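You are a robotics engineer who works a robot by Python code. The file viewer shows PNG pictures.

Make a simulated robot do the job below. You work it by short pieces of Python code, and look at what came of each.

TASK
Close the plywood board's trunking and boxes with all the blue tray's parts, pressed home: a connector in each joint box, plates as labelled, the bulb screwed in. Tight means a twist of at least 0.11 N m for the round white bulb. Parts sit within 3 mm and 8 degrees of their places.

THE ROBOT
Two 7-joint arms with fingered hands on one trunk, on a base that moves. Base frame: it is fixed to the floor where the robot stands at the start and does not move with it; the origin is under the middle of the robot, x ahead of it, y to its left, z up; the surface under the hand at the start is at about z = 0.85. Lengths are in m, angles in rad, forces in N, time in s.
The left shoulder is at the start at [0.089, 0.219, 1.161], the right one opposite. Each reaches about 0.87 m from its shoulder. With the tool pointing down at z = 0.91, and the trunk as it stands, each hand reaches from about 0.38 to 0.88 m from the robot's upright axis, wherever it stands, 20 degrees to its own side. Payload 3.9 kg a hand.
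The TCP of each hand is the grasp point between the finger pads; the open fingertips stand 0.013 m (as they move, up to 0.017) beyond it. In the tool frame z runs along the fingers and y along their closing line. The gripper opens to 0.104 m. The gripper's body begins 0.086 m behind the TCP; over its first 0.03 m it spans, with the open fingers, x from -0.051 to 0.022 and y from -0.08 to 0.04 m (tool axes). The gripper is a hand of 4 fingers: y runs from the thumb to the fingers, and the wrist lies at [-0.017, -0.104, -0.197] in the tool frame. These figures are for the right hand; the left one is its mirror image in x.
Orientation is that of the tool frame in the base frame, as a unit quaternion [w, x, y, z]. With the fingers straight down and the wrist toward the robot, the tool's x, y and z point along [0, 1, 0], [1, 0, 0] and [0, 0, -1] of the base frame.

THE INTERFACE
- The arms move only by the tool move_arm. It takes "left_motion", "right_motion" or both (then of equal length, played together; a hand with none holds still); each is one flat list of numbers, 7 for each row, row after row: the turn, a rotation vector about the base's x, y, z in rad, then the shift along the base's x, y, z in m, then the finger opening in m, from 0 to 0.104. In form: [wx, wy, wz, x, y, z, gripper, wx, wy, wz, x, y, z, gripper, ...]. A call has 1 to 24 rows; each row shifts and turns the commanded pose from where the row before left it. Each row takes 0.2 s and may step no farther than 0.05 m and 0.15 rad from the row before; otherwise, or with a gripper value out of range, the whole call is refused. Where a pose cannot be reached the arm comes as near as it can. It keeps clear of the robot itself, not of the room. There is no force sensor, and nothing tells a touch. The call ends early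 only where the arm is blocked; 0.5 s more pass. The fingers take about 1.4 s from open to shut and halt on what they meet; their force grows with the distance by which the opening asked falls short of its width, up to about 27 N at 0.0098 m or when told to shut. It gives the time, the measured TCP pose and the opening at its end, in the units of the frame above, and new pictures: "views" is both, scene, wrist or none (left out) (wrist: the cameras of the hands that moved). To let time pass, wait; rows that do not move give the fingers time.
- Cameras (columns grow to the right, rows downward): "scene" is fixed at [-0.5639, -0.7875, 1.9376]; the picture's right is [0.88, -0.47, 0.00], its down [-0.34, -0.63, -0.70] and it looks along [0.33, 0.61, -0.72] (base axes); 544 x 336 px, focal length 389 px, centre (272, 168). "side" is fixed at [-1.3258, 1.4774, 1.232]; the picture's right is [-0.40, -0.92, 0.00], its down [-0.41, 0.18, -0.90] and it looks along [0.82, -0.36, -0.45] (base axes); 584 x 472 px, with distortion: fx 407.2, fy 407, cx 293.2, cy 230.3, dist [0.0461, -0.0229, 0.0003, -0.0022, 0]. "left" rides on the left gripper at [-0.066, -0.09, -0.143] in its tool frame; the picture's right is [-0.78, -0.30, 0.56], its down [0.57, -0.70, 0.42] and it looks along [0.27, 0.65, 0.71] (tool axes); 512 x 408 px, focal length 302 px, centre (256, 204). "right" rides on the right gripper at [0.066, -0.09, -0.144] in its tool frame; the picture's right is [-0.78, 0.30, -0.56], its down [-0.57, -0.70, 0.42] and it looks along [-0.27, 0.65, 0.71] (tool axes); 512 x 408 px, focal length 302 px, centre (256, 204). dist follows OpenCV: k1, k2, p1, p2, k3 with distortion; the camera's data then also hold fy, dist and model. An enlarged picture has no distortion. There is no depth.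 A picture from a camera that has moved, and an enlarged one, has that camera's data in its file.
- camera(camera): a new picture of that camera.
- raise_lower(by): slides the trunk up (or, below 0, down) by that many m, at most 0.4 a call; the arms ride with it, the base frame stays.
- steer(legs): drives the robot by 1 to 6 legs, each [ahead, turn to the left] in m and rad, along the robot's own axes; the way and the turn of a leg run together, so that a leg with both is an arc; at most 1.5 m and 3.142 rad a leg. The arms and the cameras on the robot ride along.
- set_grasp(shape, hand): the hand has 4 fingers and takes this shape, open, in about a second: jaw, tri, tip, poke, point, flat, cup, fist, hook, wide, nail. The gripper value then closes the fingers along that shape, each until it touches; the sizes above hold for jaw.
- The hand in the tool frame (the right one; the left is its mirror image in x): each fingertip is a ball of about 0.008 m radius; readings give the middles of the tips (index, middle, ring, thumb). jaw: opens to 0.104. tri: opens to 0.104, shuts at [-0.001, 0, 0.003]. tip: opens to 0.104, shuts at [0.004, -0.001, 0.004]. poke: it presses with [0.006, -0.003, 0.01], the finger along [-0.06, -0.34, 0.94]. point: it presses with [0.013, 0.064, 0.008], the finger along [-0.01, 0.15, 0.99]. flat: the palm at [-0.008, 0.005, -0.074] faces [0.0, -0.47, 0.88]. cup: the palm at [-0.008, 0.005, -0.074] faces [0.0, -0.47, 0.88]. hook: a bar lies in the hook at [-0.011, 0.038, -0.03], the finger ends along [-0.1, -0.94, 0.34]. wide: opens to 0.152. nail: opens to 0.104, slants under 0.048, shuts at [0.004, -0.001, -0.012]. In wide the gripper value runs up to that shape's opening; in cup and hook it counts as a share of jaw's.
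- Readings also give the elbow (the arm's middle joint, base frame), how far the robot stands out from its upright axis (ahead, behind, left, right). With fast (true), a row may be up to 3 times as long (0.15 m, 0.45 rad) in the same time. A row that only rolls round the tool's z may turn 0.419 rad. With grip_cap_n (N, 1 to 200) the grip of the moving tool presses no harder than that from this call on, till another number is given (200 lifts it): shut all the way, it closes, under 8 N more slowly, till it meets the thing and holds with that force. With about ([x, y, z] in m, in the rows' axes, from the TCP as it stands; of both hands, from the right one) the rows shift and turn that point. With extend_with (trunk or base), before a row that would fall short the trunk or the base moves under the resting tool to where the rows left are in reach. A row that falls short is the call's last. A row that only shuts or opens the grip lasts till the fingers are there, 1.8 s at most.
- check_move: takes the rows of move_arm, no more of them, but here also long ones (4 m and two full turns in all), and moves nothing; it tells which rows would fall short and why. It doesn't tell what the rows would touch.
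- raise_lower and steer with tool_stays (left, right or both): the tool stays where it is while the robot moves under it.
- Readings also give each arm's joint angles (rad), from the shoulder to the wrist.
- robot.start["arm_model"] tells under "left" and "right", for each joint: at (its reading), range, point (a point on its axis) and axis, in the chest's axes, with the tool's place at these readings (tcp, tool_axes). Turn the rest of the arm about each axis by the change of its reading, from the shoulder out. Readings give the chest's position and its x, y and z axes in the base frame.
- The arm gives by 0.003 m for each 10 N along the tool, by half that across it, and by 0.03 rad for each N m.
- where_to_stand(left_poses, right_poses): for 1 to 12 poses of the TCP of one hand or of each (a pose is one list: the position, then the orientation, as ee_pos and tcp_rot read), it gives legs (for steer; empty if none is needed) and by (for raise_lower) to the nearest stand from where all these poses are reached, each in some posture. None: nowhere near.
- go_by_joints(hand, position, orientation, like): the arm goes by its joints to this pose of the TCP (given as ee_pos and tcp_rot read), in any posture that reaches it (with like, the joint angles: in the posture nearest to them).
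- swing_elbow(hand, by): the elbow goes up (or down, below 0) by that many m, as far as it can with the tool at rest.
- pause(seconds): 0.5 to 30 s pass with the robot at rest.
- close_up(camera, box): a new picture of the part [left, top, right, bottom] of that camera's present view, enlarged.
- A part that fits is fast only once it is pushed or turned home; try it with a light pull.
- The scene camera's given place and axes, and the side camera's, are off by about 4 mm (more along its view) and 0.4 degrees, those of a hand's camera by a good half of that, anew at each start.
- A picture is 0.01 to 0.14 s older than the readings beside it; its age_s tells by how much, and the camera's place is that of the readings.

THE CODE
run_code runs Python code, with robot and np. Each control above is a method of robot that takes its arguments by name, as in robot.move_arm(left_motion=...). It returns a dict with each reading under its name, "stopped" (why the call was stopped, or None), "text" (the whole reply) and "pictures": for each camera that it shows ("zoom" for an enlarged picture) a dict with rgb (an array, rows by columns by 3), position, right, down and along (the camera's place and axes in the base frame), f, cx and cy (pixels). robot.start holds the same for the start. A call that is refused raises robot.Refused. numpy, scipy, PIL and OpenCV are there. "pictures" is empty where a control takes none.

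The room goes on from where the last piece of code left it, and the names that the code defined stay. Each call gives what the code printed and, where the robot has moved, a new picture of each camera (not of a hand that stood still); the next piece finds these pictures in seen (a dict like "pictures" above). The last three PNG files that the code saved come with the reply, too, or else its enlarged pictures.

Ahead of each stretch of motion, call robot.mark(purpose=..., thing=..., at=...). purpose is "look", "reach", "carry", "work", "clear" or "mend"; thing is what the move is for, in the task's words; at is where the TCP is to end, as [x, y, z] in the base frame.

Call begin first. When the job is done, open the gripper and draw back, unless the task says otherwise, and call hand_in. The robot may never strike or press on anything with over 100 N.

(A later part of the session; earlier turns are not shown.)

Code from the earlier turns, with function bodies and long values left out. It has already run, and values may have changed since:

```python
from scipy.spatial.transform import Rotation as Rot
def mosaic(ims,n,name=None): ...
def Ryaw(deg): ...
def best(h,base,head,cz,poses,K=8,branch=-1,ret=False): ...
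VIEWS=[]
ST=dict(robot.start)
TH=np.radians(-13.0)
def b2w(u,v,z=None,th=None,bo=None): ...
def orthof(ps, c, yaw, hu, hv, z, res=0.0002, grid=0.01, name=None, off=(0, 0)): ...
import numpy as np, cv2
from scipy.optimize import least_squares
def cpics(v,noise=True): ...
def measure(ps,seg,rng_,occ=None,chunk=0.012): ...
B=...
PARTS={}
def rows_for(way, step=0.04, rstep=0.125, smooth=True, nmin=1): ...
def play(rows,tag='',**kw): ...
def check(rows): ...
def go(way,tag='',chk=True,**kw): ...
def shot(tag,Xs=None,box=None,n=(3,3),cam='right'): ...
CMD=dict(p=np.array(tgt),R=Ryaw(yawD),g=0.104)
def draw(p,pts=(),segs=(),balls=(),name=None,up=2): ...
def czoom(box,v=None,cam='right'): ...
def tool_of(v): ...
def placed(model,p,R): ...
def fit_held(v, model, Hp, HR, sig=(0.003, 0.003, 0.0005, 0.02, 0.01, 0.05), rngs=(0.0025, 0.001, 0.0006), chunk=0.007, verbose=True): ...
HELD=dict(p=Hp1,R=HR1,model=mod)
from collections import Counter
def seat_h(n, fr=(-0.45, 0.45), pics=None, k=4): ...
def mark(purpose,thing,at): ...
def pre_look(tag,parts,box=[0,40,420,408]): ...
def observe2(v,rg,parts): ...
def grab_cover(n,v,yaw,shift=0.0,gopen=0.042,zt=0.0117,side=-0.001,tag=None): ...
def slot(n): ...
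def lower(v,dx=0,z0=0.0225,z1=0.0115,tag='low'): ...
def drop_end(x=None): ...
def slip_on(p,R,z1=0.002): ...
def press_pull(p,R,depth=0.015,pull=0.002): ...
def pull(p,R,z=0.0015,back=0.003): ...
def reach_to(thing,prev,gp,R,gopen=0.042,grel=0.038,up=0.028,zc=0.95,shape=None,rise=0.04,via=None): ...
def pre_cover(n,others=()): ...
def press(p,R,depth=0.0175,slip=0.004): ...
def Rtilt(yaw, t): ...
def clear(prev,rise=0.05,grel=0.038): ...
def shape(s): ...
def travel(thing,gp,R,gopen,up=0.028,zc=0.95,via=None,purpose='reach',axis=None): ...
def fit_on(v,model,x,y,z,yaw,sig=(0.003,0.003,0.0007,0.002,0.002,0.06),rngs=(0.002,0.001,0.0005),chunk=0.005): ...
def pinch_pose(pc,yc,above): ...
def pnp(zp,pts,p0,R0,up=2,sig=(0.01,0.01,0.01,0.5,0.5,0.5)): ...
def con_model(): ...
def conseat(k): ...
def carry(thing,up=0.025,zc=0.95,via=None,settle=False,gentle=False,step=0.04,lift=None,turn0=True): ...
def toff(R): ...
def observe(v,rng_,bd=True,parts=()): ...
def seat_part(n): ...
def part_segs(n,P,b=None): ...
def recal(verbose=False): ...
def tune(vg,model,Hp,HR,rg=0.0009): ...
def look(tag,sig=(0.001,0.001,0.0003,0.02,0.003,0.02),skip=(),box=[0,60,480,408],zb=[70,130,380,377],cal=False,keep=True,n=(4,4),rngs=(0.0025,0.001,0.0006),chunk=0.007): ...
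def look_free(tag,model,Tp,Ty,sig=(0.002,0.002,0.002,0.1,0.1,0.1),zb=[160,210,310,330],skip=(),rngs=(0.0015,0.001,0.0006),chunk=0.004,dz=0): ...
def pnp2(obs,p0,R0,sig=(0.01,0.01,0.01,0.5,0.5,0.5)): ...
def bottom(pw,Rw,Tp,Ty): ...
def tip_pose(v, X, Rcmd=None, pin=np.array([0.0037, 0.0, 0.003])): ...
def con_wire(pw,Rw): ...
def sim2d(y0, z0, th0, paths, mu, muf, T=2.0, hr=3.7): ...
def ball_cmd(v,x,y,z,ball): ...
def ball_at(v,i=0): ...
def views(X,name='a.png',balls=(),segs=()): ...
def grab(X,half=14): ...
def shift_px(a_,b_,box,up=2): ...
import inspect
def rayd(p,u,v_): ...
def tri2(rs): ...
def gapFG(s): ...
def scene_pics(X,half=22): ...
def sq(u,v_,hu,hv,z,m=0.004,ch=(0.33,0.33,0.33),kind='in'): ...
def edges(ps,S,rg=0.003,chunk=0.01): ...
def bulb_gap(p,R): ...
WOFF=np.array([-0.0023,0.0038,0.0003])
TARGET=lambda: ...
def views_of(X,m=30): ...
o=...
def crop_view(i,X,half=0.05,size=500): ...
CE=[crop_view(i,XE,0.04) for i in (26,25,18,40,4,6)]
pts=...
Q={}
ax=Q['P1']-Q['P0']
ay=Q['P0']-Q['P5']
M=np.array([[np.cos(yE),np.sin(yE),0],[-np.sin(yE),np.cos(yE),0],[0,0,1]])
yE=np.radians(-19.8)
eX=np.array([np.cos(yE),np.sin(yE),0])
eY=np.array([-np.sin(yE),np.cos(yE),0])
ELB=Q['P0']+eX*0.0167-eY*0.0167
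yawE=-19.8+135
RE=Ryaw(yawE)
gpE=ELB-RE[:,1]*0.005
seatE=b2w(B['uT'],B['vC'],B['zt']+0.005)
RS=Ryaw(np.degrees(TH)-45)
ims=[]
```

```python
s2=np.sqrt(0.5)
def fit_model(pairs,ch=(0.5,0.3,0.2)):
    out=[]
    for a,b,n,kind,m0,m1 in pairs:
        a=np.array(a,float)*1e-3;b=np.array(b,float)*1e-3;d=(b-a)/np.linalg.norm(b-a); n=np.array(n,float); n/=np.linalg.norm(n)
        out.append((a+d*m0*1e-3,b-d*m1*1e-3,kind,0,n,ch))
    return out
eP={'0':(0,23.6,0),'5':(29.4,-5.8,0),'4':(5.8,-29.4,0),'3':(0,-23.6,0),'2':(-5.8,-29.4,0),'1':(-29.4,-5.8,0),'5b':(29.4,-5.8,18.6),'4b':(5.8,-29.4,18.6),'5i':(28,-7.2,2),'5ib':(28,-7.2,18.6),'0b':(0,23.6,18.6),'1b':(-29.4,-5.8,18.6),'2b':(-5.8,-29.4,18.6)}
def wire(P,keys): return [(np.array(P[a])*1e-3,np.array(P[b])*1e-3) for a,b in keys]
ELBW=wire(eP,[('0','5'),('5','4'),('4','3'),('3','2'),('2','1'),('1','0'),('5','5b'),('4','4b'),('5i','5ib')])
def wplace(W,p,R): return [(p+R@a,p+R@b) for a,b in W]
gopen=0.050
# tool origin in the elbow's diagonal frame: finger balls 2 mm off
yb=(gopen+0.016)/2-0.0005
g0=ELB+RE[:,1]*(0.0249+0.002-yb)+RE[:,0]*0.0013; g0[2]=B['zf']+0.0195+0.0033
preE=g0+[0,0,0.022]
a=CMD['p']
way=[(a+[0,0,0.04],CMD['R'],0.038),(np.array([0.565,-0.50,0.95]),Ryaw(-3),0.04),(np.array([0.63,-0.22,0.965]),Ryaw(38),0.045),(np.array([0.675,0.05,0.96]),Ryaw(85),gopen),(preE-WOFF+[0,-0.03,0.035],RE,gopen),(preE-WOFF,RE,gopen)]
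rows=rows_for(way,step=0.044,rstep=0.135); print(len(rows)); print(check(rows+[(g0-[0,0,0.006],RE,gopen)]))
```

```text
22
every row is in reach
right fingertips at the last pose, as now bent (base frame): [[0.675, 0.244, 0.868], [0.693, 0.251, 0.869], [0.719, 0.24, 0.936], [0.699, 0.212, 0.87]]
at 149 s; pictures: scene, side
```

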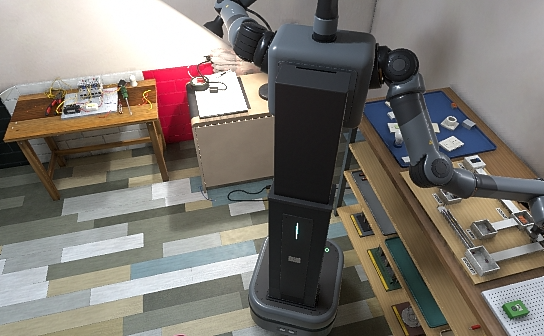

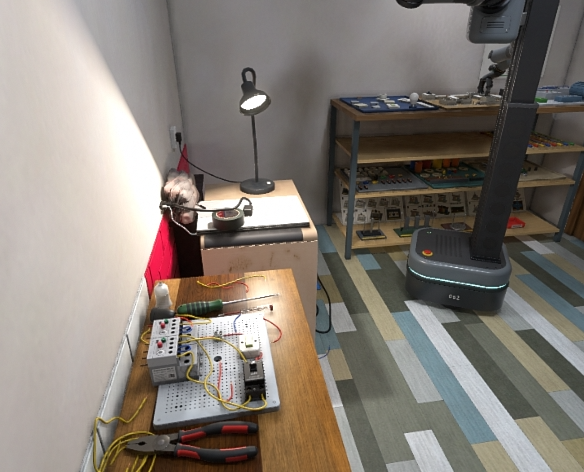

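```python
mark('clear','58 mm cover',CMD['p']+[0,0,0.04])
play([(CMD['p'],CMD['R'],0.038)],'open')
mark('reach','elbow fitting',g0)
way=[(a+[0,0,0.04],CMD['R'],0.038),(np.array([0.565,-0.50,0.955]),Ryaw(-3),0.04),(np.array([0.63,-0.22,0.98]),Ryaw(38),0.045),(np.array([0.675,0.05,0.98]),Ryaw(87),gopen),(preE-WOFF+[0,-0.025,0.045],RE,gopen),(preE-WOFF,RE,gopen)]
rows=rows_for(way,step=0.043,rstep=0.135); print(len(rows)); assert len(rows)<=24 and 'short' not in check(rows)
play(rows,'pre'); print(ST['right_fingertips'])
v=shot('elbow pre',box=[0,60,480,408],n=(4,4))
draw(czoom([70,130,380,377],v),segs=wplace(ELBW,ELB,RE),name='a.png'); seat_h('G')
```

```text
open t=150.5 tcp [ 539.9 -551.9  884.3] err mm [-2.  4.  2.] mrad [ 0.  6. -1.] gap 37.9 cz 1.343 q [-0.81  0.45  1.01  1.33  1.2  -0.75 -0.43] 
22
pre t=155.4 tcp [693.1 228.4 900.4] err mm [-2.3  4.1  1.7] mrad [2. 0. 2.] gap 48.5 cz 1.343 q [ 0.72  0.64 -0.29  0.74  1.4  -1.3  -1.4 ] 
[[0.0102, 0.0327, 0.0043], [-0.0112, 0.0336, 0.0048], [-0.0307, -0.0079, -0.0539], [0.0005, -0.0334, 0.0029]]
seat G [[nan, 0.13], [-0.19, 0.01], [-0.25, -0.19], [-0.33, -0.18]]
at 155 s; pictures: scene, right, side, a.png
```

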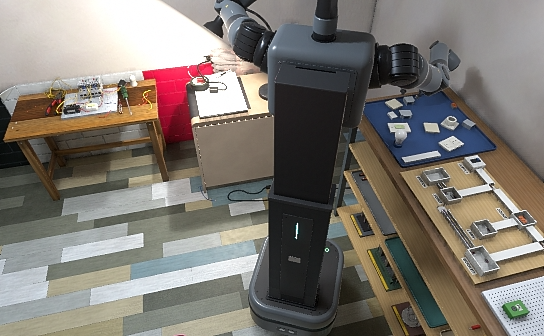

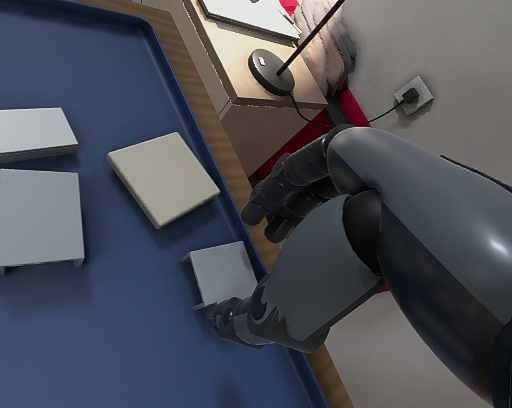

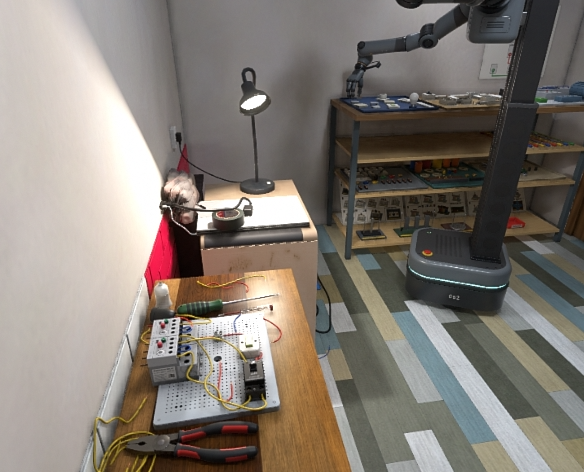

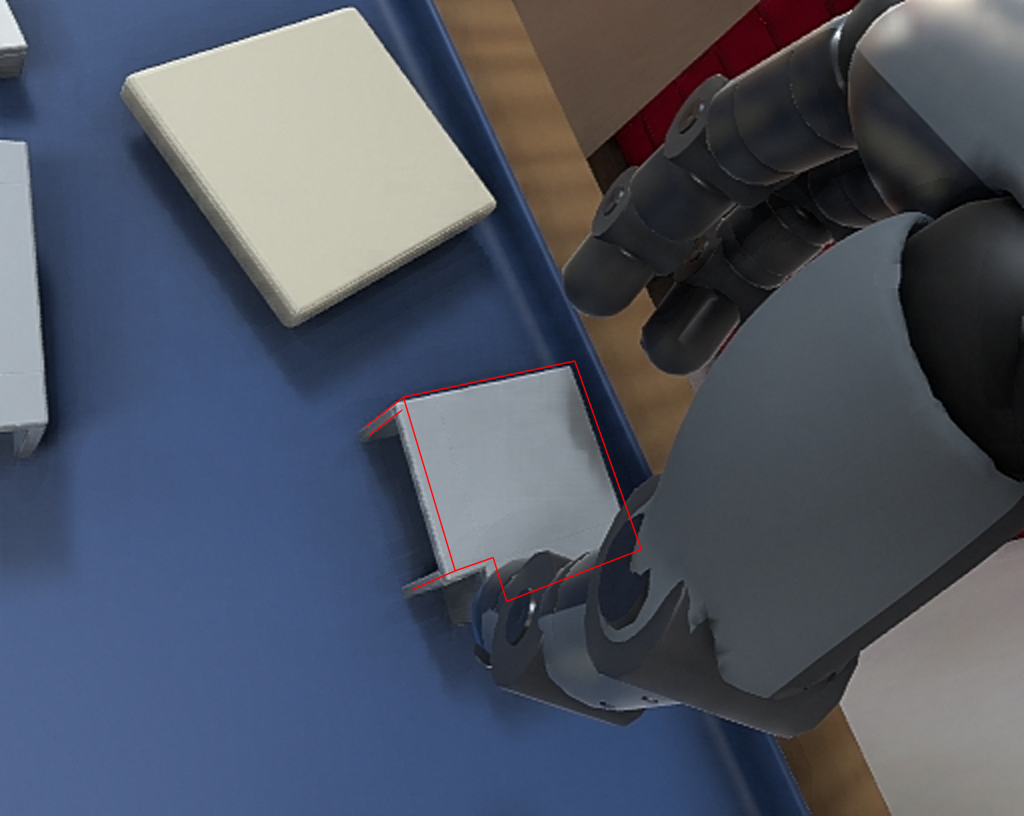

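```python
mE=fit_model([(eP['0'],eP['5'],(-1,-1,0),'in',3,3),(eP['5'],eP['4'],(-1,1,0),'in',3,3),(eP['0'],eP['1'],(1,-1,0),'in',3,14),(eP['4'],eP['3'],(1,1,0),'in',1.5,1.5),
   (eP['5'],eP['5b'],(-1,-1,0),'in',3,2),(eP['4'],eP['4b'],(1,1,0),'any',3,2)])
tp,tR=tool_of(v)
Hp,HR=fit_held(v,mE[:5],tR.T@(ELB-tp),tR.T@RE,sig=(0.003,0.003,0.001,0.004,0.004,0.05),rngs=(0.003,0.001,0.0005),chunk=0.005)
print('world',np.round((tp+tR@Hp)*1e3,1),np.round(ELB*1e3,1),'tool-cmd',np.round((tp-CMD['p'])*1e3,1))
tune(v,mE,Hp,HR)
draw(czoom([160,215,280,330],v),segs=wplace(ELBW,tp+tR@Hp,tR@HR),name='a.png')
```

```text
held: pos [-0.03  2.77 25.45] rot deg [ 0.09 -0.16  0.2 ] n [6 4 4 1 3] med 0.02 sd [0.1 0.3 0.4 3.6 3.6 3.1]
world [692.1 230.4 874.7] [691.9 233.7 872.8] tool-cmd [-2.2  3.5  1.5]
edge offsets [np.float64(-0.02), np.float64(-0.81), np.float64(-0.02), np.float64(-0.49), np.float64(0.02), np.float64(-0.46)]
at 155 s; pictures: a.png
```

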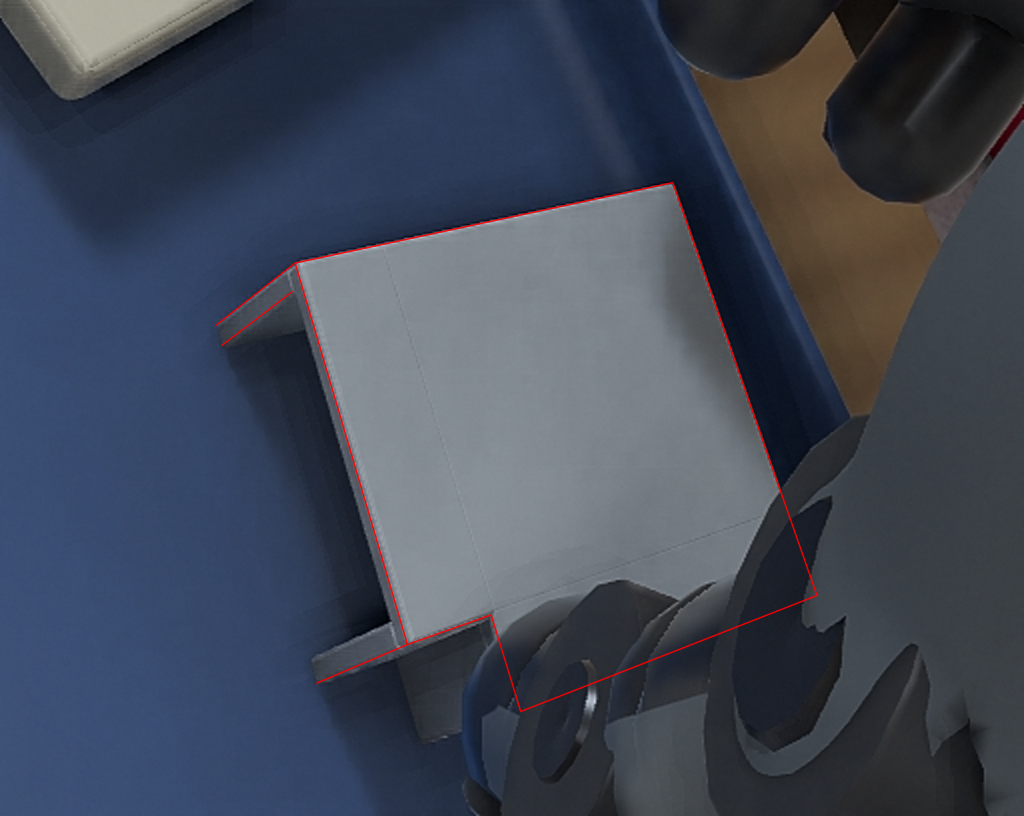

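```python
s=placed(mE,tp+tR@Hp,tR@HR)[0]
o=measure(cpics(v),s,0.001,None,0.008); print(s); print(o[:2]); print(v['obs'][:1], VIEWS[26]['d'], VIEWS[25]['d'], VIEWS[18]['d'],VIEWS[40]['d'])
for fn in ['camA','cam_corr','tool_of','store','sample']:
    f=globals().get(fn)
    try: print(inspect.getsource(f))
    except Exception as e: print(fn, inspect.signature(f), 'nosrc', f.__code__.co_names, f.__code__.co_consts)
```

```text
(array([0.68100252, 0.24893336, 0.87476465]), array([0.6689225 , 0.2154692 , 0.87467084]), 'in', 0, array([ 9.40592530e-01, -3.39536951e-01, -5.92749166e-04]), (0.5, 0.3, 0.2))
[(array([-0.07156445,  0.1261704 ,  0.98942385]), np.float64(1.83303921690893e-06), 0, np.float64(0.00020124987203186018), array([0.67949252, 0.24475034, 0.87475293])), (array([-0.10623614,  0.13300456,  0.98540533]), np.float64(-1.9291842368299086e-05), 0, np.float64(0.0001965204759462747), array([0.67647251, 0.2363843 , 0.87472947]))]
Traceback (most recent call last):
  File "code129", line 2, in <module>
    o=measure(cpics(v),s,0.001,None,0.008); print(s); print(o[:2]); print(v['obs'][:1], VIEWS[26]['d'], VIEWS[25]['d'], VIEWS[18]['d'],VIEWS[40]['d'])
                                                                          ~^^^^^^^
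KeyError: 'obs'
at 155 s; pictures: none, as the robot has not moved
```

```python
def mfit(views,fn,x0,sig,rngs=(0.002,0.001,0.0005),chunk=0.006,use=None,vs=(0.0012,0.0012),verbose=True,pics=None):
    # fn(x)-> dict name: seg (world). views: list of view dicts. use(i,name,seg,cam)->bool
    x0=np.array(x0,float); sig=np.array(sig,float); n=len(x0); nv=len(views); x=np.r_[np.zeros(n),np.zeros(6*nv)]
    base=[cpics(w) if isinstance(w,dict) else w for w in views]
    def moved(ps,d):
        Rm=Rot.from_rotvec(d[3:]).as_matrix()
        return [dict(q,position=q['position']+d[:3],right=Rm@q['right'],down=Rm@q['down'],along=Rm@q['along']) for q in ps]
    for rg in rngs:
        S_=fn(x0+x[:n]*sig); O=[]
        for i,ps in enumerate(base):
            d=x[n+6*i:n+6*i+6]*np.repeat(vs,3); pm=moved(ps,d); Rm=Rot.from_rotvec(d[3:]).as_matrix(); c=pm[0]['position']
            for k,s in S_.items():
                if use and not use(i,k,s,c): continue
                for o in measure(pm,s[:6],rg,None,chunk):
                    r=o[4]+s[4]*o[1]-c; O.append((i,k,Rm.T@(r/np.linalg.norm(r)),np.linalg.norm(r)))
        def f(x):
            S_=fn(x0+x[:n]*sig); r=[]
            D=[x[n+6*i:n+6*i+6]*np.repeat(vs,3) for i in range(nv)]; RM=[Rot.from_rotvec(d[3:]).as_matrix() for d in D]
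            for i,k,ray,dist in O:
                s=S_[k]; m=np.cross(RM[i]@ray,s[1]-s[0]); m/=np.linalg.norm(m)
                e=m@(s[0]-base[i][0]['position']-D[i][:3])/(0.00008+0.0003*dist); r.append(np.sign(e)*np.sqrt(2*(np.sqrt(1+e*e)-1)))
            return np.r_[r,x]
        s_=least_squares(f,x); x=s_.x
    if verbose:
        sd=np.sqrt(np.diag(np.linalg.inv(s_.jac.T@s_.jac)))[:n]*sig
        print('fit',np.round((x0+x[:n]*sig)*1e3,2),'sd',np.round(sd*1e3,2),'n',len(O),'med',round(np.median(abs(s_.fun[:len(O)])),2))
        print(' view shifts',[np.round(x[n+6*i:n+6*i+3]*vs[0]*1e3,1).tolist() for i in range(nv)])
    return x0+x[:n]*sig,[moved(base[i],x[n+6*i:n+6*i+6]*np.repeat(vs,3)) for i in range(nv)],O
def prism(poly,z1,z0,ch=(0.5,0.3,0.2),m=0.0015,kind='any',pre=''):
    # CCW polygon; top, bottom and upright edges; seg[6]=outward normals of the side faces it bounds
    poly=np.array(poly); S_={}; N=len(poly); nn=[]
    for i in range(N):
        d=poly[(i+1)%N]-poly[i]; d=np.r_[d/np.linalg.norm(d),0]; nn.append(np.array([d[1],-d[0],0]))
    for i in range(N):
        a=poly[i];b=poly[(i+1)%N]; d=np.r_[(b-a)/np.linalg.norm(b-a),0]
        S_[pre+'t%d'%i]=(np.r_[a,z1]+d*m,np.r_[b,z1]-d*m,kind,0,-nn[i],ch,[nn[i]])
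        S_[pre+'b%d'%i]=(np.r_[a,z0]+d*m,np.r_[b,z0]-d*m,kind,0,-nn[i],ch,[nn[i]])
        k=-(nn[i]+nn[i-1]); k/=np.linalg.norm(k)
        S_[pre+'v%d'%i]=(np.r_[a,z1-m],np.r_[a,z0+m],kind,0,k,ch,[nn[i-1],nn[i]])
    return S_
def rot2(a): return np.array([[np.cos(a),-np.sin(a)],[np.sin(a),np.cos(a)]])
def elbow_fn(x):
    X,Y,a,c,e,h=x; poly=np.array([(-c,c),(-c,-c-e),(c,-c-e),(c,-c),(c+e,-c),(c+e,c)])@rot2(a).T+[X,Y]
    S_=prism(poly,B['zf']+h,B['zf'])
    for k in ('b1','b4','v3'): del S_[k]
    for k in ('t1','t4'):
        s=S_[k]; S_['u'+k[1]]=(s[0]-[0,0,0.002]+(s[1]-s[0])*0.05,s[1]-[0,0,0.002]-(s[1]-s[0])*0.05)+s[2:]
    return S_
def sil(i,k,s,c):
    f=[(c-s[0])@n>0 for n in s[6]]; t=k.lstrip('_abcdefghijklmnopqrs')[:1] if False else k[0]
    if t=='t': return not f[0]
    if t in 'bu': return f[0] and (c-s[0])@s[6][0]>0.25*(c-s[0])[2]
    return f[0]!=f[1]
vE=v
x,pm,O=mfit([VIEWS[i] for i in (26,25,18,40,4,6)]+[v],elbow_fn,[ELB[0],ELB[1],yE,0.0168,0.0083,0.0186],[0.003,0.003,0.03,0.001,0.001,0.001],use=sil,rngs=(0.003,0.0015,0.0007,0.0005))
print(Counter((o[0],o[1]) for o in O if o[0]==6))
```

```text
fit [ 692.05  232.98 -348.51   16.92    7.97   18.75] sd [0.49 0.54 1.61 0.05 0.08 0.16] n 167 med 0.1
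 view shifts [[-0.1, -0.1, -0.4], [-0.8, -0.1, -0.4], [0.2, -0.4, -0.6], [0.9, -0.1, 0.7], [0.0, -0.5, 0.1], [-0.0, -0.4, 0.2], [-0.2, 1.7, -0.5]]
Counter({(6, 't0'): 6, (6, 't5'): 5, (6, 'u1'): 5, (6, 'v1'): 3, (6, 'v4'): 2, (6, 'b3'): 1, (6, 't4'): 1})
at 155 s; pictures: none, as the robot has not moved
```

```python
def tool_from(pm):
    # tool pose that goes with a refined hand-camera pose, via the view's own camera-tool relation
    return None
def refine(v,pm):
    q0=cpics(v)[0]; q=pm[0]; A0=np.c_[q0['right'],q0['down'],q0['along']]; A=np.c_[q['right'],q['down'],q['along']]; Rm=A@A0.T
    tp,tR=tool_of(v); return q['position']+Rm@(tp-q0['position']),Rm@tR
def aim_from(tp,tR,p,R): return CMD['p']+(p-tp), R@tR.T@CMD['R']
EL=x.copy(); ELB=np.array([x[0],x[1],B['zf']+x[5]]); RE=Ryaw(np.degrees(x[2])+135)
tp,tR=refine(v,pm[-1]); print('in tool',np.round(tR.T@(ELB-tp)*1e3,1),'tool-cmd',np.round((tp-CMD['p'])*1e3,1))
g0=ELB+RE[:,1]*-0.0061+RE[:,0]*0.0003; g0[2]=B['zf']+0.0239
p,R=aim_from(tp,tR,g0,RE); Y=RE[:,1]
rows=[(p+[0,0,0.012],R,gopen),(p+[0,0,0.003],R,gopen),(p-Y*0.0005,R,gopen),(p-Y*0.0045-[0,0,0.0015],R,gopen),(p-Y*0.007-[0,0,0.0063],R,gopen),(p-Y*0.007-[0,0,0.0063],R,0.034)]
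play(rows,'grip'); print(ST['right_fingertips'])
v=shot('elbow grip',box=[0,60,480,408],n=(4,4))
draw(czoom([70,130,380,377],v),segs=wplace(ELBW,ELB-Y*0.007,RE),name='a.png')
```

```text
in tool [-0.6  3.4 26.8] tool-cmd [-2.4  5.3  1. ]
grip t=157.8 tcp [697.2 219.1 869.9] err mm [-2.5  3.4 -0.9] mrad [ 1. -4. -3.] gap 37.0 cz 1.343 q [ 0.77  0.6  -0.3   0.56  1.4  -1.26 -1.52] 
[[0.0092, 0.0273, 0.0034], [-0.0119, 0.0261, 0.0043], [-0.0296, -0.0075, -0.0592], [-0.0009, -0.0276, 0.0021]]
at 158 s; pictures: scene, right, side, a.png
```

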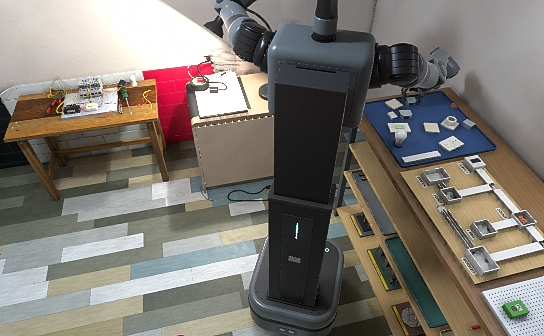

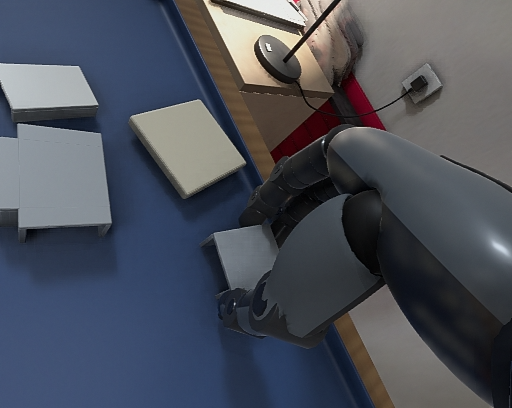

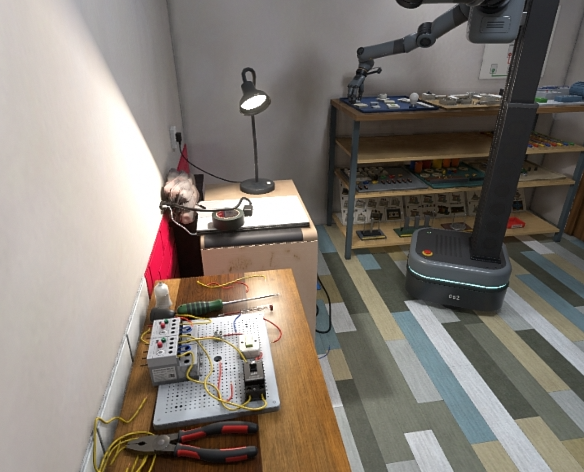

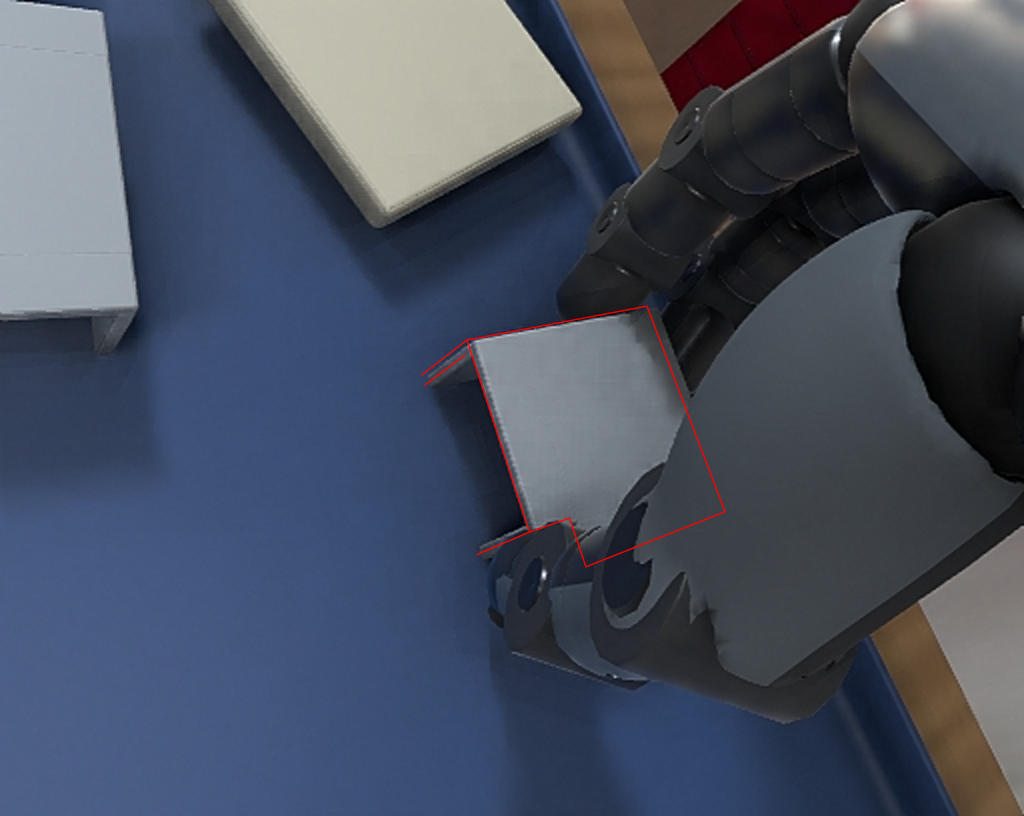

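```python
c_,e_,h_=16.92,7.97,18.75
def dg(a,b,z=0): return ((-a-b)*s2,(-a+b)*s2,z)
eP={'0':dg(-c_,c_),'5':dg(-c_,-c_-e_),'4':dg(c_,-c_-e_),'3':dg(c_,-c_),'2':dg(c_+e_,-c_),'1':dg(c_+e_,c_),'5b':dg(-c_,-c_-e_,h_),'4b':dg(c_,-c_-e_,h_),
    '5i':dg(-c_+2,-c_-e_,2),'5ib':dg(-c_+2,-c_-e_,h_),'4i':dg(c_-2,-c_-e_,2),'4ib':dg(c_-2,-c_-e_,h_),'5c':dg(-c_+2,-c_-e_+8,h_)}
ELBW=wire(eP,[('0','5'),('5','4'),('4','3'),('3','2'),('2','1'),('1','0'),('5','5b'),('4','4b'),('5i','5ib'),('5i','4i'),('4i','4ib'),('5ib','5c')])
mE=fit_model([(eP['0'],eP['5'],(-1,-1,0),'any',16,2),(eP['5i'],eP['4i'],(-1,1,0),'any',2,2),(eP['0'],eP['1'],(1,-1,0),'any',2,24),
   (eP['5'],eP['5b'],(-1,-1,0),'any',3,1.5),(eP['4i'],eP['4ib'],(-1,-1,0),'any',2,1.5),(eP['5ib'],eP['5c'],(-1,-1,0),'any',1,0)])
tp,tR=tool_of(v)
Hp,HR=fit_held(v,mE,tR.T@(ELB-Y*0.007-tp),tR.T@RE,sig=(0.003,0.003,0.001,0.004,0.004,0.05),rngs=(0.0015,0.001,0.0005),chunk=0.005)
print('world',np.round((tp+tR@Hp)*1e3,1),'tool-cmd',np.round((tp-CMD['p'])*1e3,1))
mEt=tune(v,mE,Hp,HR,0.0005)
draw(czoom([185,205,295,315],v),segs=placed(mE,tp+tR@Hp,tR@HR),name='a.png')
```

```text
held: pos [-1.59  6.69 -1.01] rot deg [-0.2   0.16  0.07] n [5 4 0 3 3 1] med 0.01 sd [0.1 0.3 0.4 3.8 3.6 4.7]
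world [696.1 227.4 873.2] tool-cmd [-2.3  4.9  1.4]
edge offsets [np.float64(-0.01), np.float64(0.0), None, np.float64(0.01), np.float64(-0.01), np.float64(0.44)]
at 158 s; pictures: a.png
```

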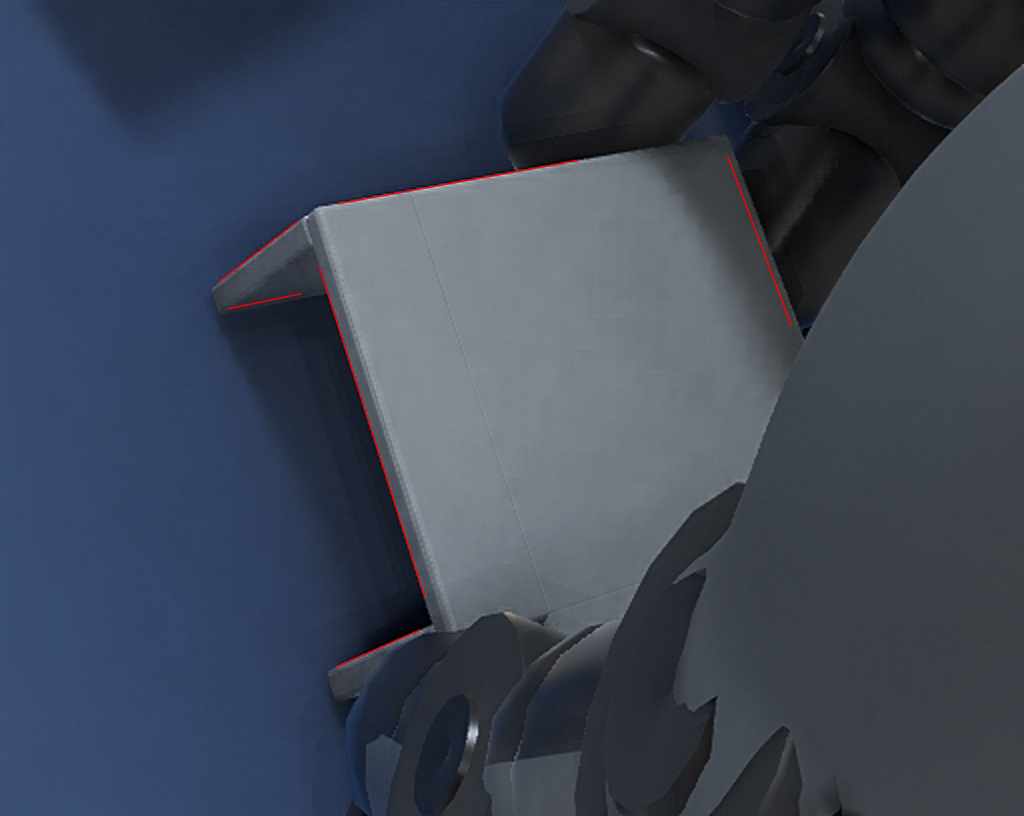

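```python
tpE,tRE=refine(vE,pm[-1])
mE2=tune(vE,mE,tRE.T@(ELB-tpE),tRE.T@RE,0.0008)
Hp,HR=fit_held(v,mE2,Hp,HR,sig=(0.003,0.003,0.001,0.004,0.004,0.05),rngs=(0.0008,0.0005),chunk=0.005)
print('world',np.round((tp+tR@Hp)*1e3,1)); tune(v,mE2,Hp,HR,0.0008)
draw(czoom([185,205,295,315],v),segs=placed(mE2,tp+tR@Hp,tR@HR),name='a.png')
```

```text
edge offsets [np.float64(-0.01), np.float64(0.01), np.float64(0.0), np.float64(-0.01), np.float64(-0.4), np.float64(0.37)]
held: pos [-1.15  5.43 -3.04] rot deg [-0.37  0.03  0.23] n [5 5 2 3 3 1] med 0.01 sd [0.1 0.2 0.3 3.2 3.1 4.1]
world [696.2 226.  875.2]
edge offsets [np.float64(-0.0), np.float64(-0.02), np.float64(-0.06), np.float64(0.01), np.float64(-0.0), np.float64(-0.01)]
at 158 s; pictures: a.png
```

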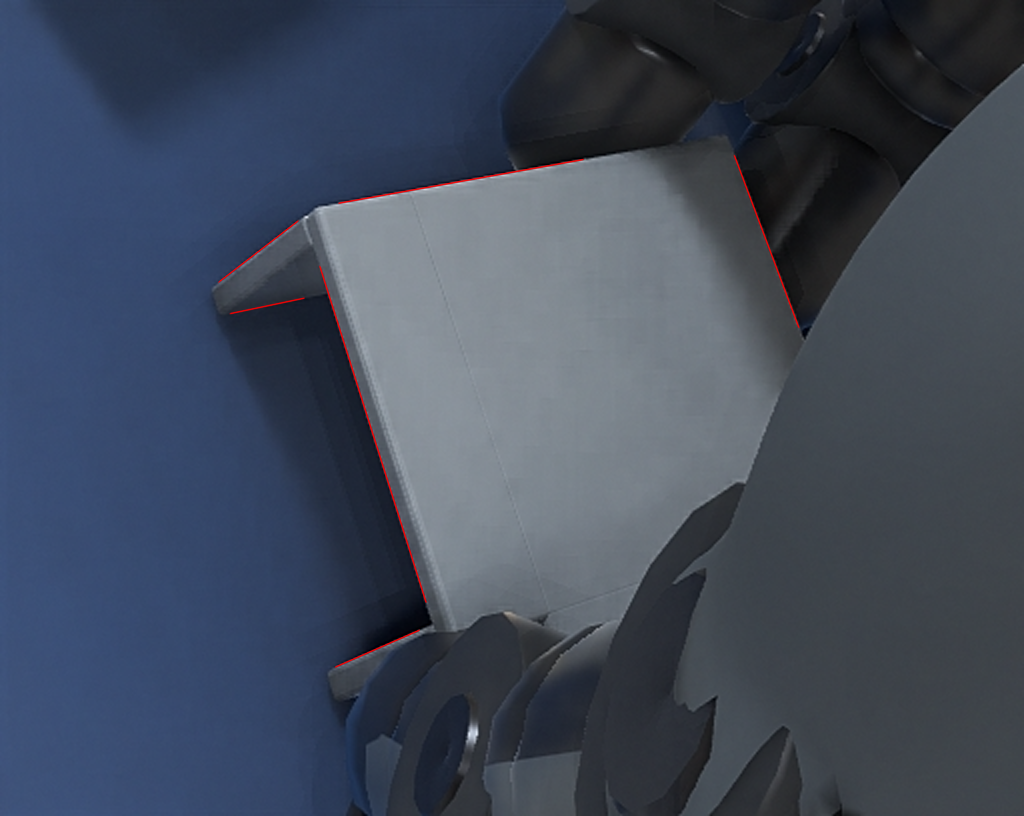

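```python
vG=v
XL=np.array([0.615,0.24,B['zf']+0.008])
print(views_of(XL)[:8])
CL=[crop_view(i,XL,0.05) for i in (len(VIEWS)-2,len(VIEWS)-1,18,9,4,6)]
mosaic([c['rgb'] for c in CL],3,'a.png')
XT=np.array([0.61,0.16,B['zf']+0.012])
CT=[crop_view(i,XT,0.045) for i in (len(VIEWS)-2,len(VIEWS)-1,10,9,4,6)]
mosaic([c['rgb'] for c in CT],3,'b.png')
```

```text
[(np.float64(5.806089580622126), 18, 1, 'B pre', 'right'), (np.float64(5.217197306798779), 73, 5, 'elbow grip', 'right'), (np.float64(4.832846093495103), 72, 6, 'elbow pre', 'right'), (np.float64(3.86416995613742), 10, 4, 'D grip', 'right'), (np.float64(3.551048257837319), 9, 4, 'D pre', 'right'), (np.float64(3.190455264776506), 4, 3, 'up', 'left'), (np.float64(2.936627774609789), 6, 3, 'h48', 'right'), (np.float64(2.8571195813073436), 8, 2, 'D hi', 'right')]
at 158 s; pictures: a.png, b.png
```

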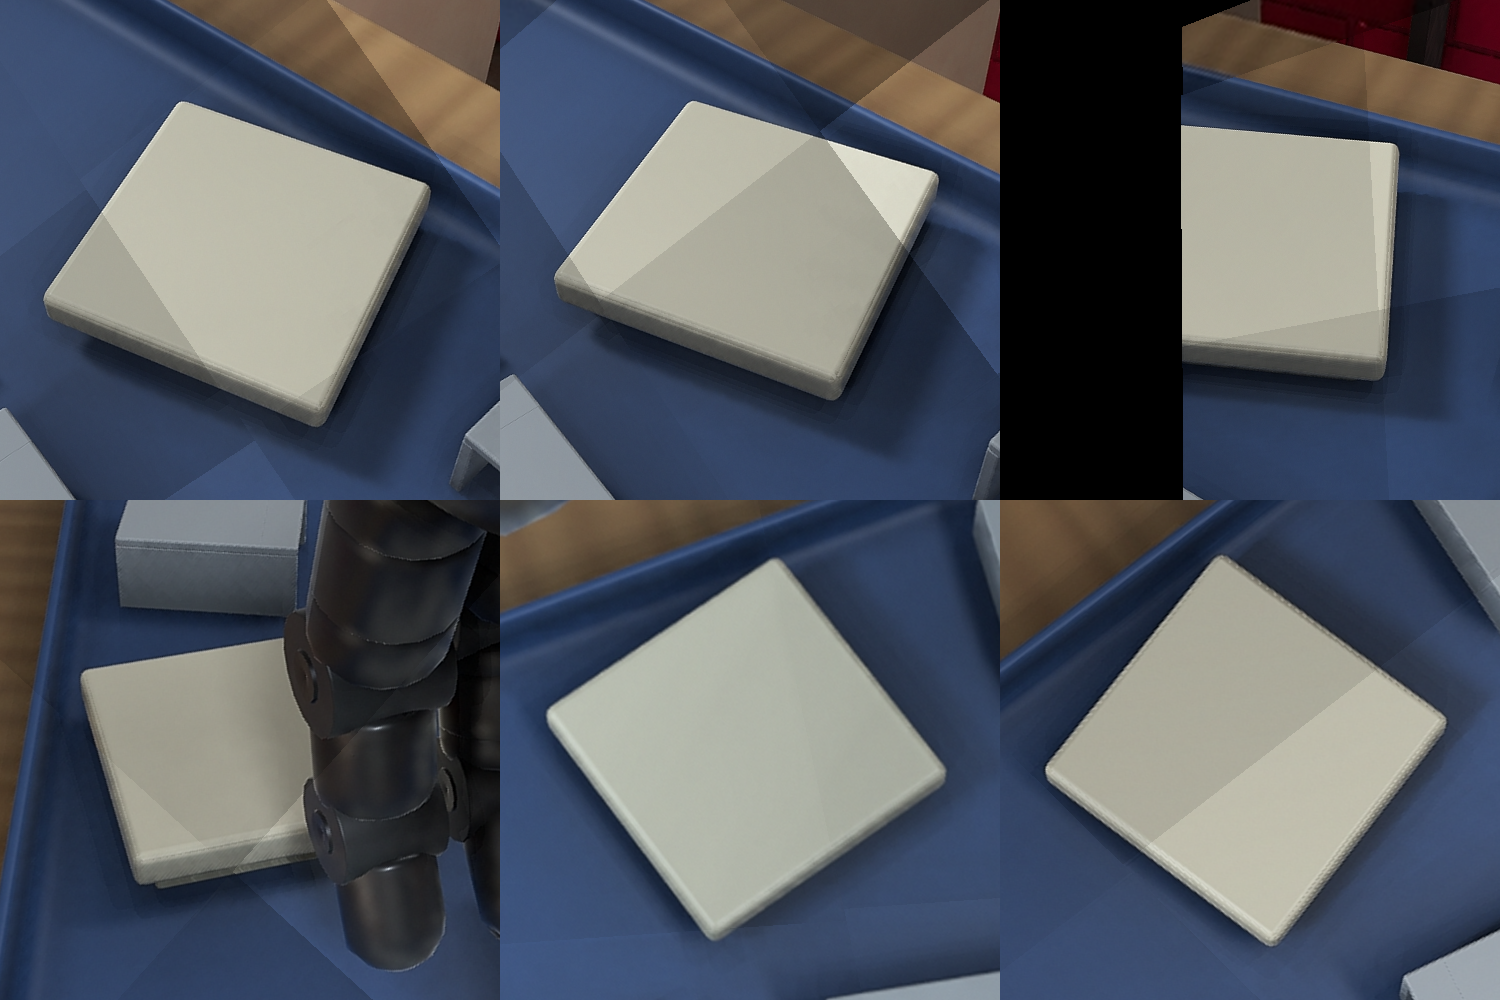

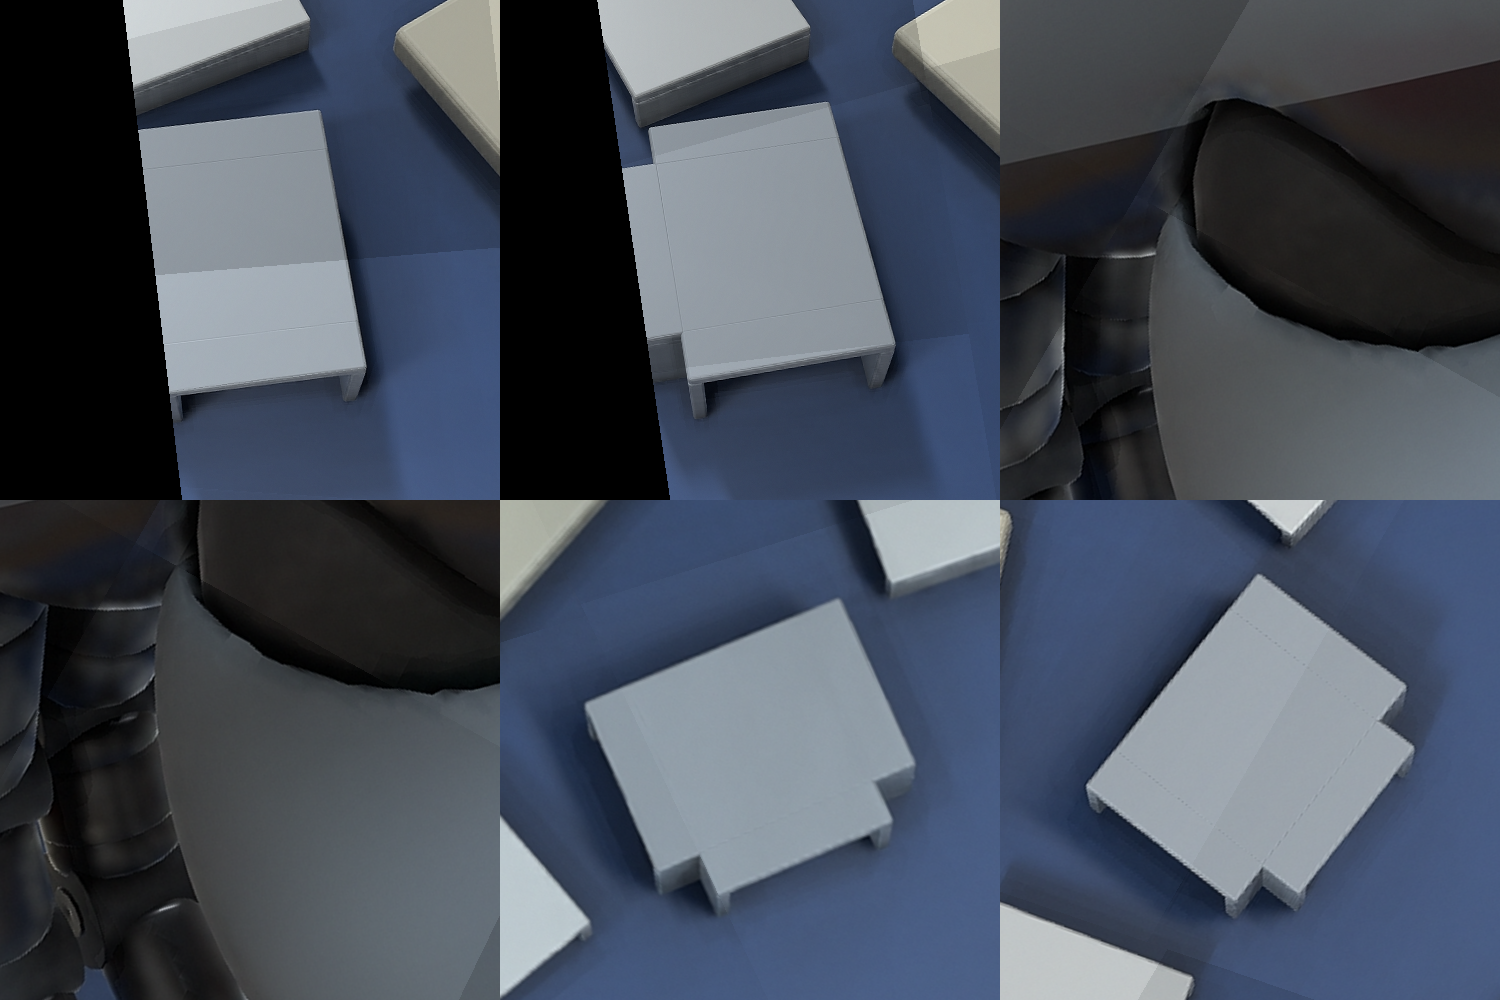

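```python
LA=[tri2([rayd(CL[0],*a),rayd(CL[4],*b)])[0] for a,b in [((181,101),(47,215)),((430,186),(276,58)),((322,405),(446,272)),((45,297),(213,430))]]
print(np.round(np.array(LA)*1e3,1))
TA=[tri2([rayd(CT[1],*a),rayd(CT[4],*b)])[0] for a,b in [((330,103),(85,203)),((395,343),(339,98)),((187,380),(414,262))]]
print(np.round(np.array(TA)*1e3,1))
d=TA[1]-TA[0]; aT=np.arctan2(d[1],d[0]); cT=(TA[0]+TA[1])/2+0.0169*np.array([np.sin(aT),-np.cos(aT),0]); print(cT,np.degrees(aT),np.linalg.norm(d))
d=LA[1]-LA[0]+LA[2]-LA[3]; aL=np.arctan2(d[1],d[0]); cL=np.mean(LA,0); print(cL,np.degrees(aL))
def box_poly(X,Y,a,hx,hy): return np.array([(-hx,hy),(-hx,-hy),(hx,-hy),(hx,hy)])@rot2(a).T+[X,Y]
def tag(S_,p): return {k+'/'+p:s for k,s in S_.items()}
def plate_fn(X,Y,a,hx,hy,z1,z0):
    S_=prism(box_poly(X,Y,a,hx,hy),B['zf']+z1,B['zf']+z0,m=0.003,ch=(0.5,0.4,0.1)); return {k:s for k,s in S_.items() if k[0]!='v'}
def tee_fn(X,Y,a,c,e,h):
    poly=np.array([(-c-e,c),(-c-e,-c),(-c,-c),(-c,-c-e),(c,-c-e),(c,-c),(c+e,-c),(c+e,c)])@rot2(a).T+[X,Y]
    S_=prism(poly,B['zf']+h,B['zf'])
    for k in ('b0','b3','b6','v2','v5'): del S_[k]
    for k in ('t0','t3','t6'):
        s=S_[k]; S_['u'+k[1]]=(s[0]-[0,0,0.002]+(s[1]-s[0])*0.05,s[1]-[0,0,0.002]-(s[1]-s[0])*0.05)+s[2:]
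    return S_
def all_fn(x):
    S_=tag(elbow_fn(x[:6]),'elb'); S_.update(tag(tee_fn(*x[6:9],*x[3:6]),'tee')); S_.update(tag(plate_fn(*x[9:12],x[12],x[12],x[13],x[14]),'lid'))
    S_.update(tag({k:s for k,s in prism(box_poly(*x[15:18],x[18],0.01385),B['zf']+0.010,B['zf']).items() if k not in('b0','b2')},'E')); return S_
ids=[26,25,18,40,4,6,8,72,73]
def use(i,k,s,c):
    n=k.split('/')[1]
    if ids[i]==73 and n=='elb': return False
    if ids[i] in (26,25,40) and n!='elb': return False
    if ids[i]==18 and n in('tee','E'): return False
    return sil(i,k,s,c)
PE=PARTS['E']
x0=list(EL)+[cT[0],cT[1],aT,cL[0],cL[1],aL,0.029,cL[2]-B['zf'],cL[2]-B['zf']-0.005,PE['x'],PE['y'],PE['yaw'],PE['L']/2]
sig=[0.003,0.003,0.03,0.001,0.001,0.001]+[0.003,0.003,0.03]*2+[0.002,0.003,0.003]+[0.003,0.003,0.03,0.001]
x,pm,O=mfit([VIEWS[i] for i in ids],all_fn,x0,sig,use=use,rngs=(0.003,0.0015,0.0007,0.0005),chunk=0.009)
XALL=x.copy()
tp,tR=refine(vG,pm[-1]); print('tool-cmd',np.round((tp-CMD['p'])*1e3,1),'elbow top in tool z',(tp[2]-B['zf']-x[5])*1e3)
tp2,_=refine(vE,pm[-2]); print('dz',(tp2-tp)*1e3)
```

```text
[[585.  267.8 865.7]
 [642.2 270.  864.6]
 [643.1 212.4 866.4]
 [586.5 211.3 866.2]]
[[596.1 187.5 873.1]
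 [640.7 166.  873.3]
 [626.3 135.6 872.8]]
[0.61109371 0.16154138 0.87319637] -25.719109247491577 0.04952192038020085
[0.61419899 0.24037501 0.86571529] 1.621493689930509
fit [ 692.21  233.29 -348.74   16.94    7.97   18.77  611.16  160.42 -445.86
  614.62  240.22   18.97   28.89   12.66    6.91  557.27  182.17 1420.96
   19.92] sd [0.42 0.44 1.73 0.03 0.04 0.09 0.41 0.42 1.89 0.41 0.44 1.69 0.09 0.17
 0.16 0.41 0.43 3.55 0.09] n 287 med 0.11
 view shifts [[0.1, 0.1, -0.2], [-0.6, 0.1, -0.2], [0.3, -0.2, -0.3], [1.1, 0.1, 0.7], [0.1, -0.4, 0.4], [0.0, -0.3, 0.6], [-0.1, -0.1, 0.7], [-0.1, 2.0, -0.4], [-0.8, -1.0, -1.7]]
tool-cmd [-3.1  3.8 -0.4] elbow top in tool z -2.5528885198952342
dz [-3.36800459 10.32291441 29.35652402]
at 158 s; pictures: none, as the robot has not moved
```

```python
Hp,HR=fit_held(vG,mE2,np.array([-0.00125,0.00575,-0.0026]),HR,sig=(0.003,0.003,0.0002,0.003,0.003,0.05),rngs=(0.0008,0.0005),chunk=0.005)
HELD.update(p=Hp,R=HR,model=mE2[:5])
ix={w['tag']:i for i,w in enumerate(VIEWS)}
XC=b2w(B['uT'],B['vC']-0.06,0.88)
print(views_of(XC))
C_=[crop_view(ix[t],XC,0.11) for t in ('G hover','B hover','con2 hover','C hover')]
mosaic([c['rgb'] for c in C_],2,'a.png')
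```

```text
held: pos [-1.22  5.61 -2.8 ] rot deg [-0.48 -0.05  0.17] n [5 5 3 3 3 1] med 0.02 sd [0.1 0.1 0.2 2.5 2.5 3.7]
[(np.float64(5.366301823059831), 70, 12, 'G press', 'right'), (np.float64(5.336509375384923), 71, 12, 'G pull', 'right'), (np.float64(5.221288867283338), 69, 12, 'G in', 'right'), (np.float64(5.078248039378308), 68, 12, 'G low', 'right'), (np.float64(4.72571489194441), 67, 12, 'G hover', 'right'), (np.float64(4.150479661002907), 54, 15, 'con2 press', 'right'), (np.float64(4.139536538293544), 55, 15, 'con2 press drag', 'right'), (np.float64(4.134860995143824), 53, 15, 'con2 press', 'right'), (np.float64(4.10610617407724), 52, 15, 'con2 nudge', 'right'), (np.float64(4.063443639998945), 56, 15, 'con2 level', 'right'), (np.float64(4.047749104489491), 47, 15, 'con2 in', 'right'), (np.float64(4.04691154159249), 48, 15, 'con2 in', 'right'), (np.float64(4.044991484959906), 46, 15, 'con2 low2', 'right'), (np.float64(4.000094087770165), 45, 15, 'con2 low', 'right'), (np.float64(3.9983148670768975), 49, 15, 'con2 in', 'right'), (np.float64(3.998070932275372), 51, 15, 'con2 poke', 'right'), (np.float64(3.7758066340035152), 43, 15, 'con2 hover', 'right'), (np.float64(3.672148646961417), 50, 11, 'con2 side', 'right')]
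at 158 s; pictures: a.png
```

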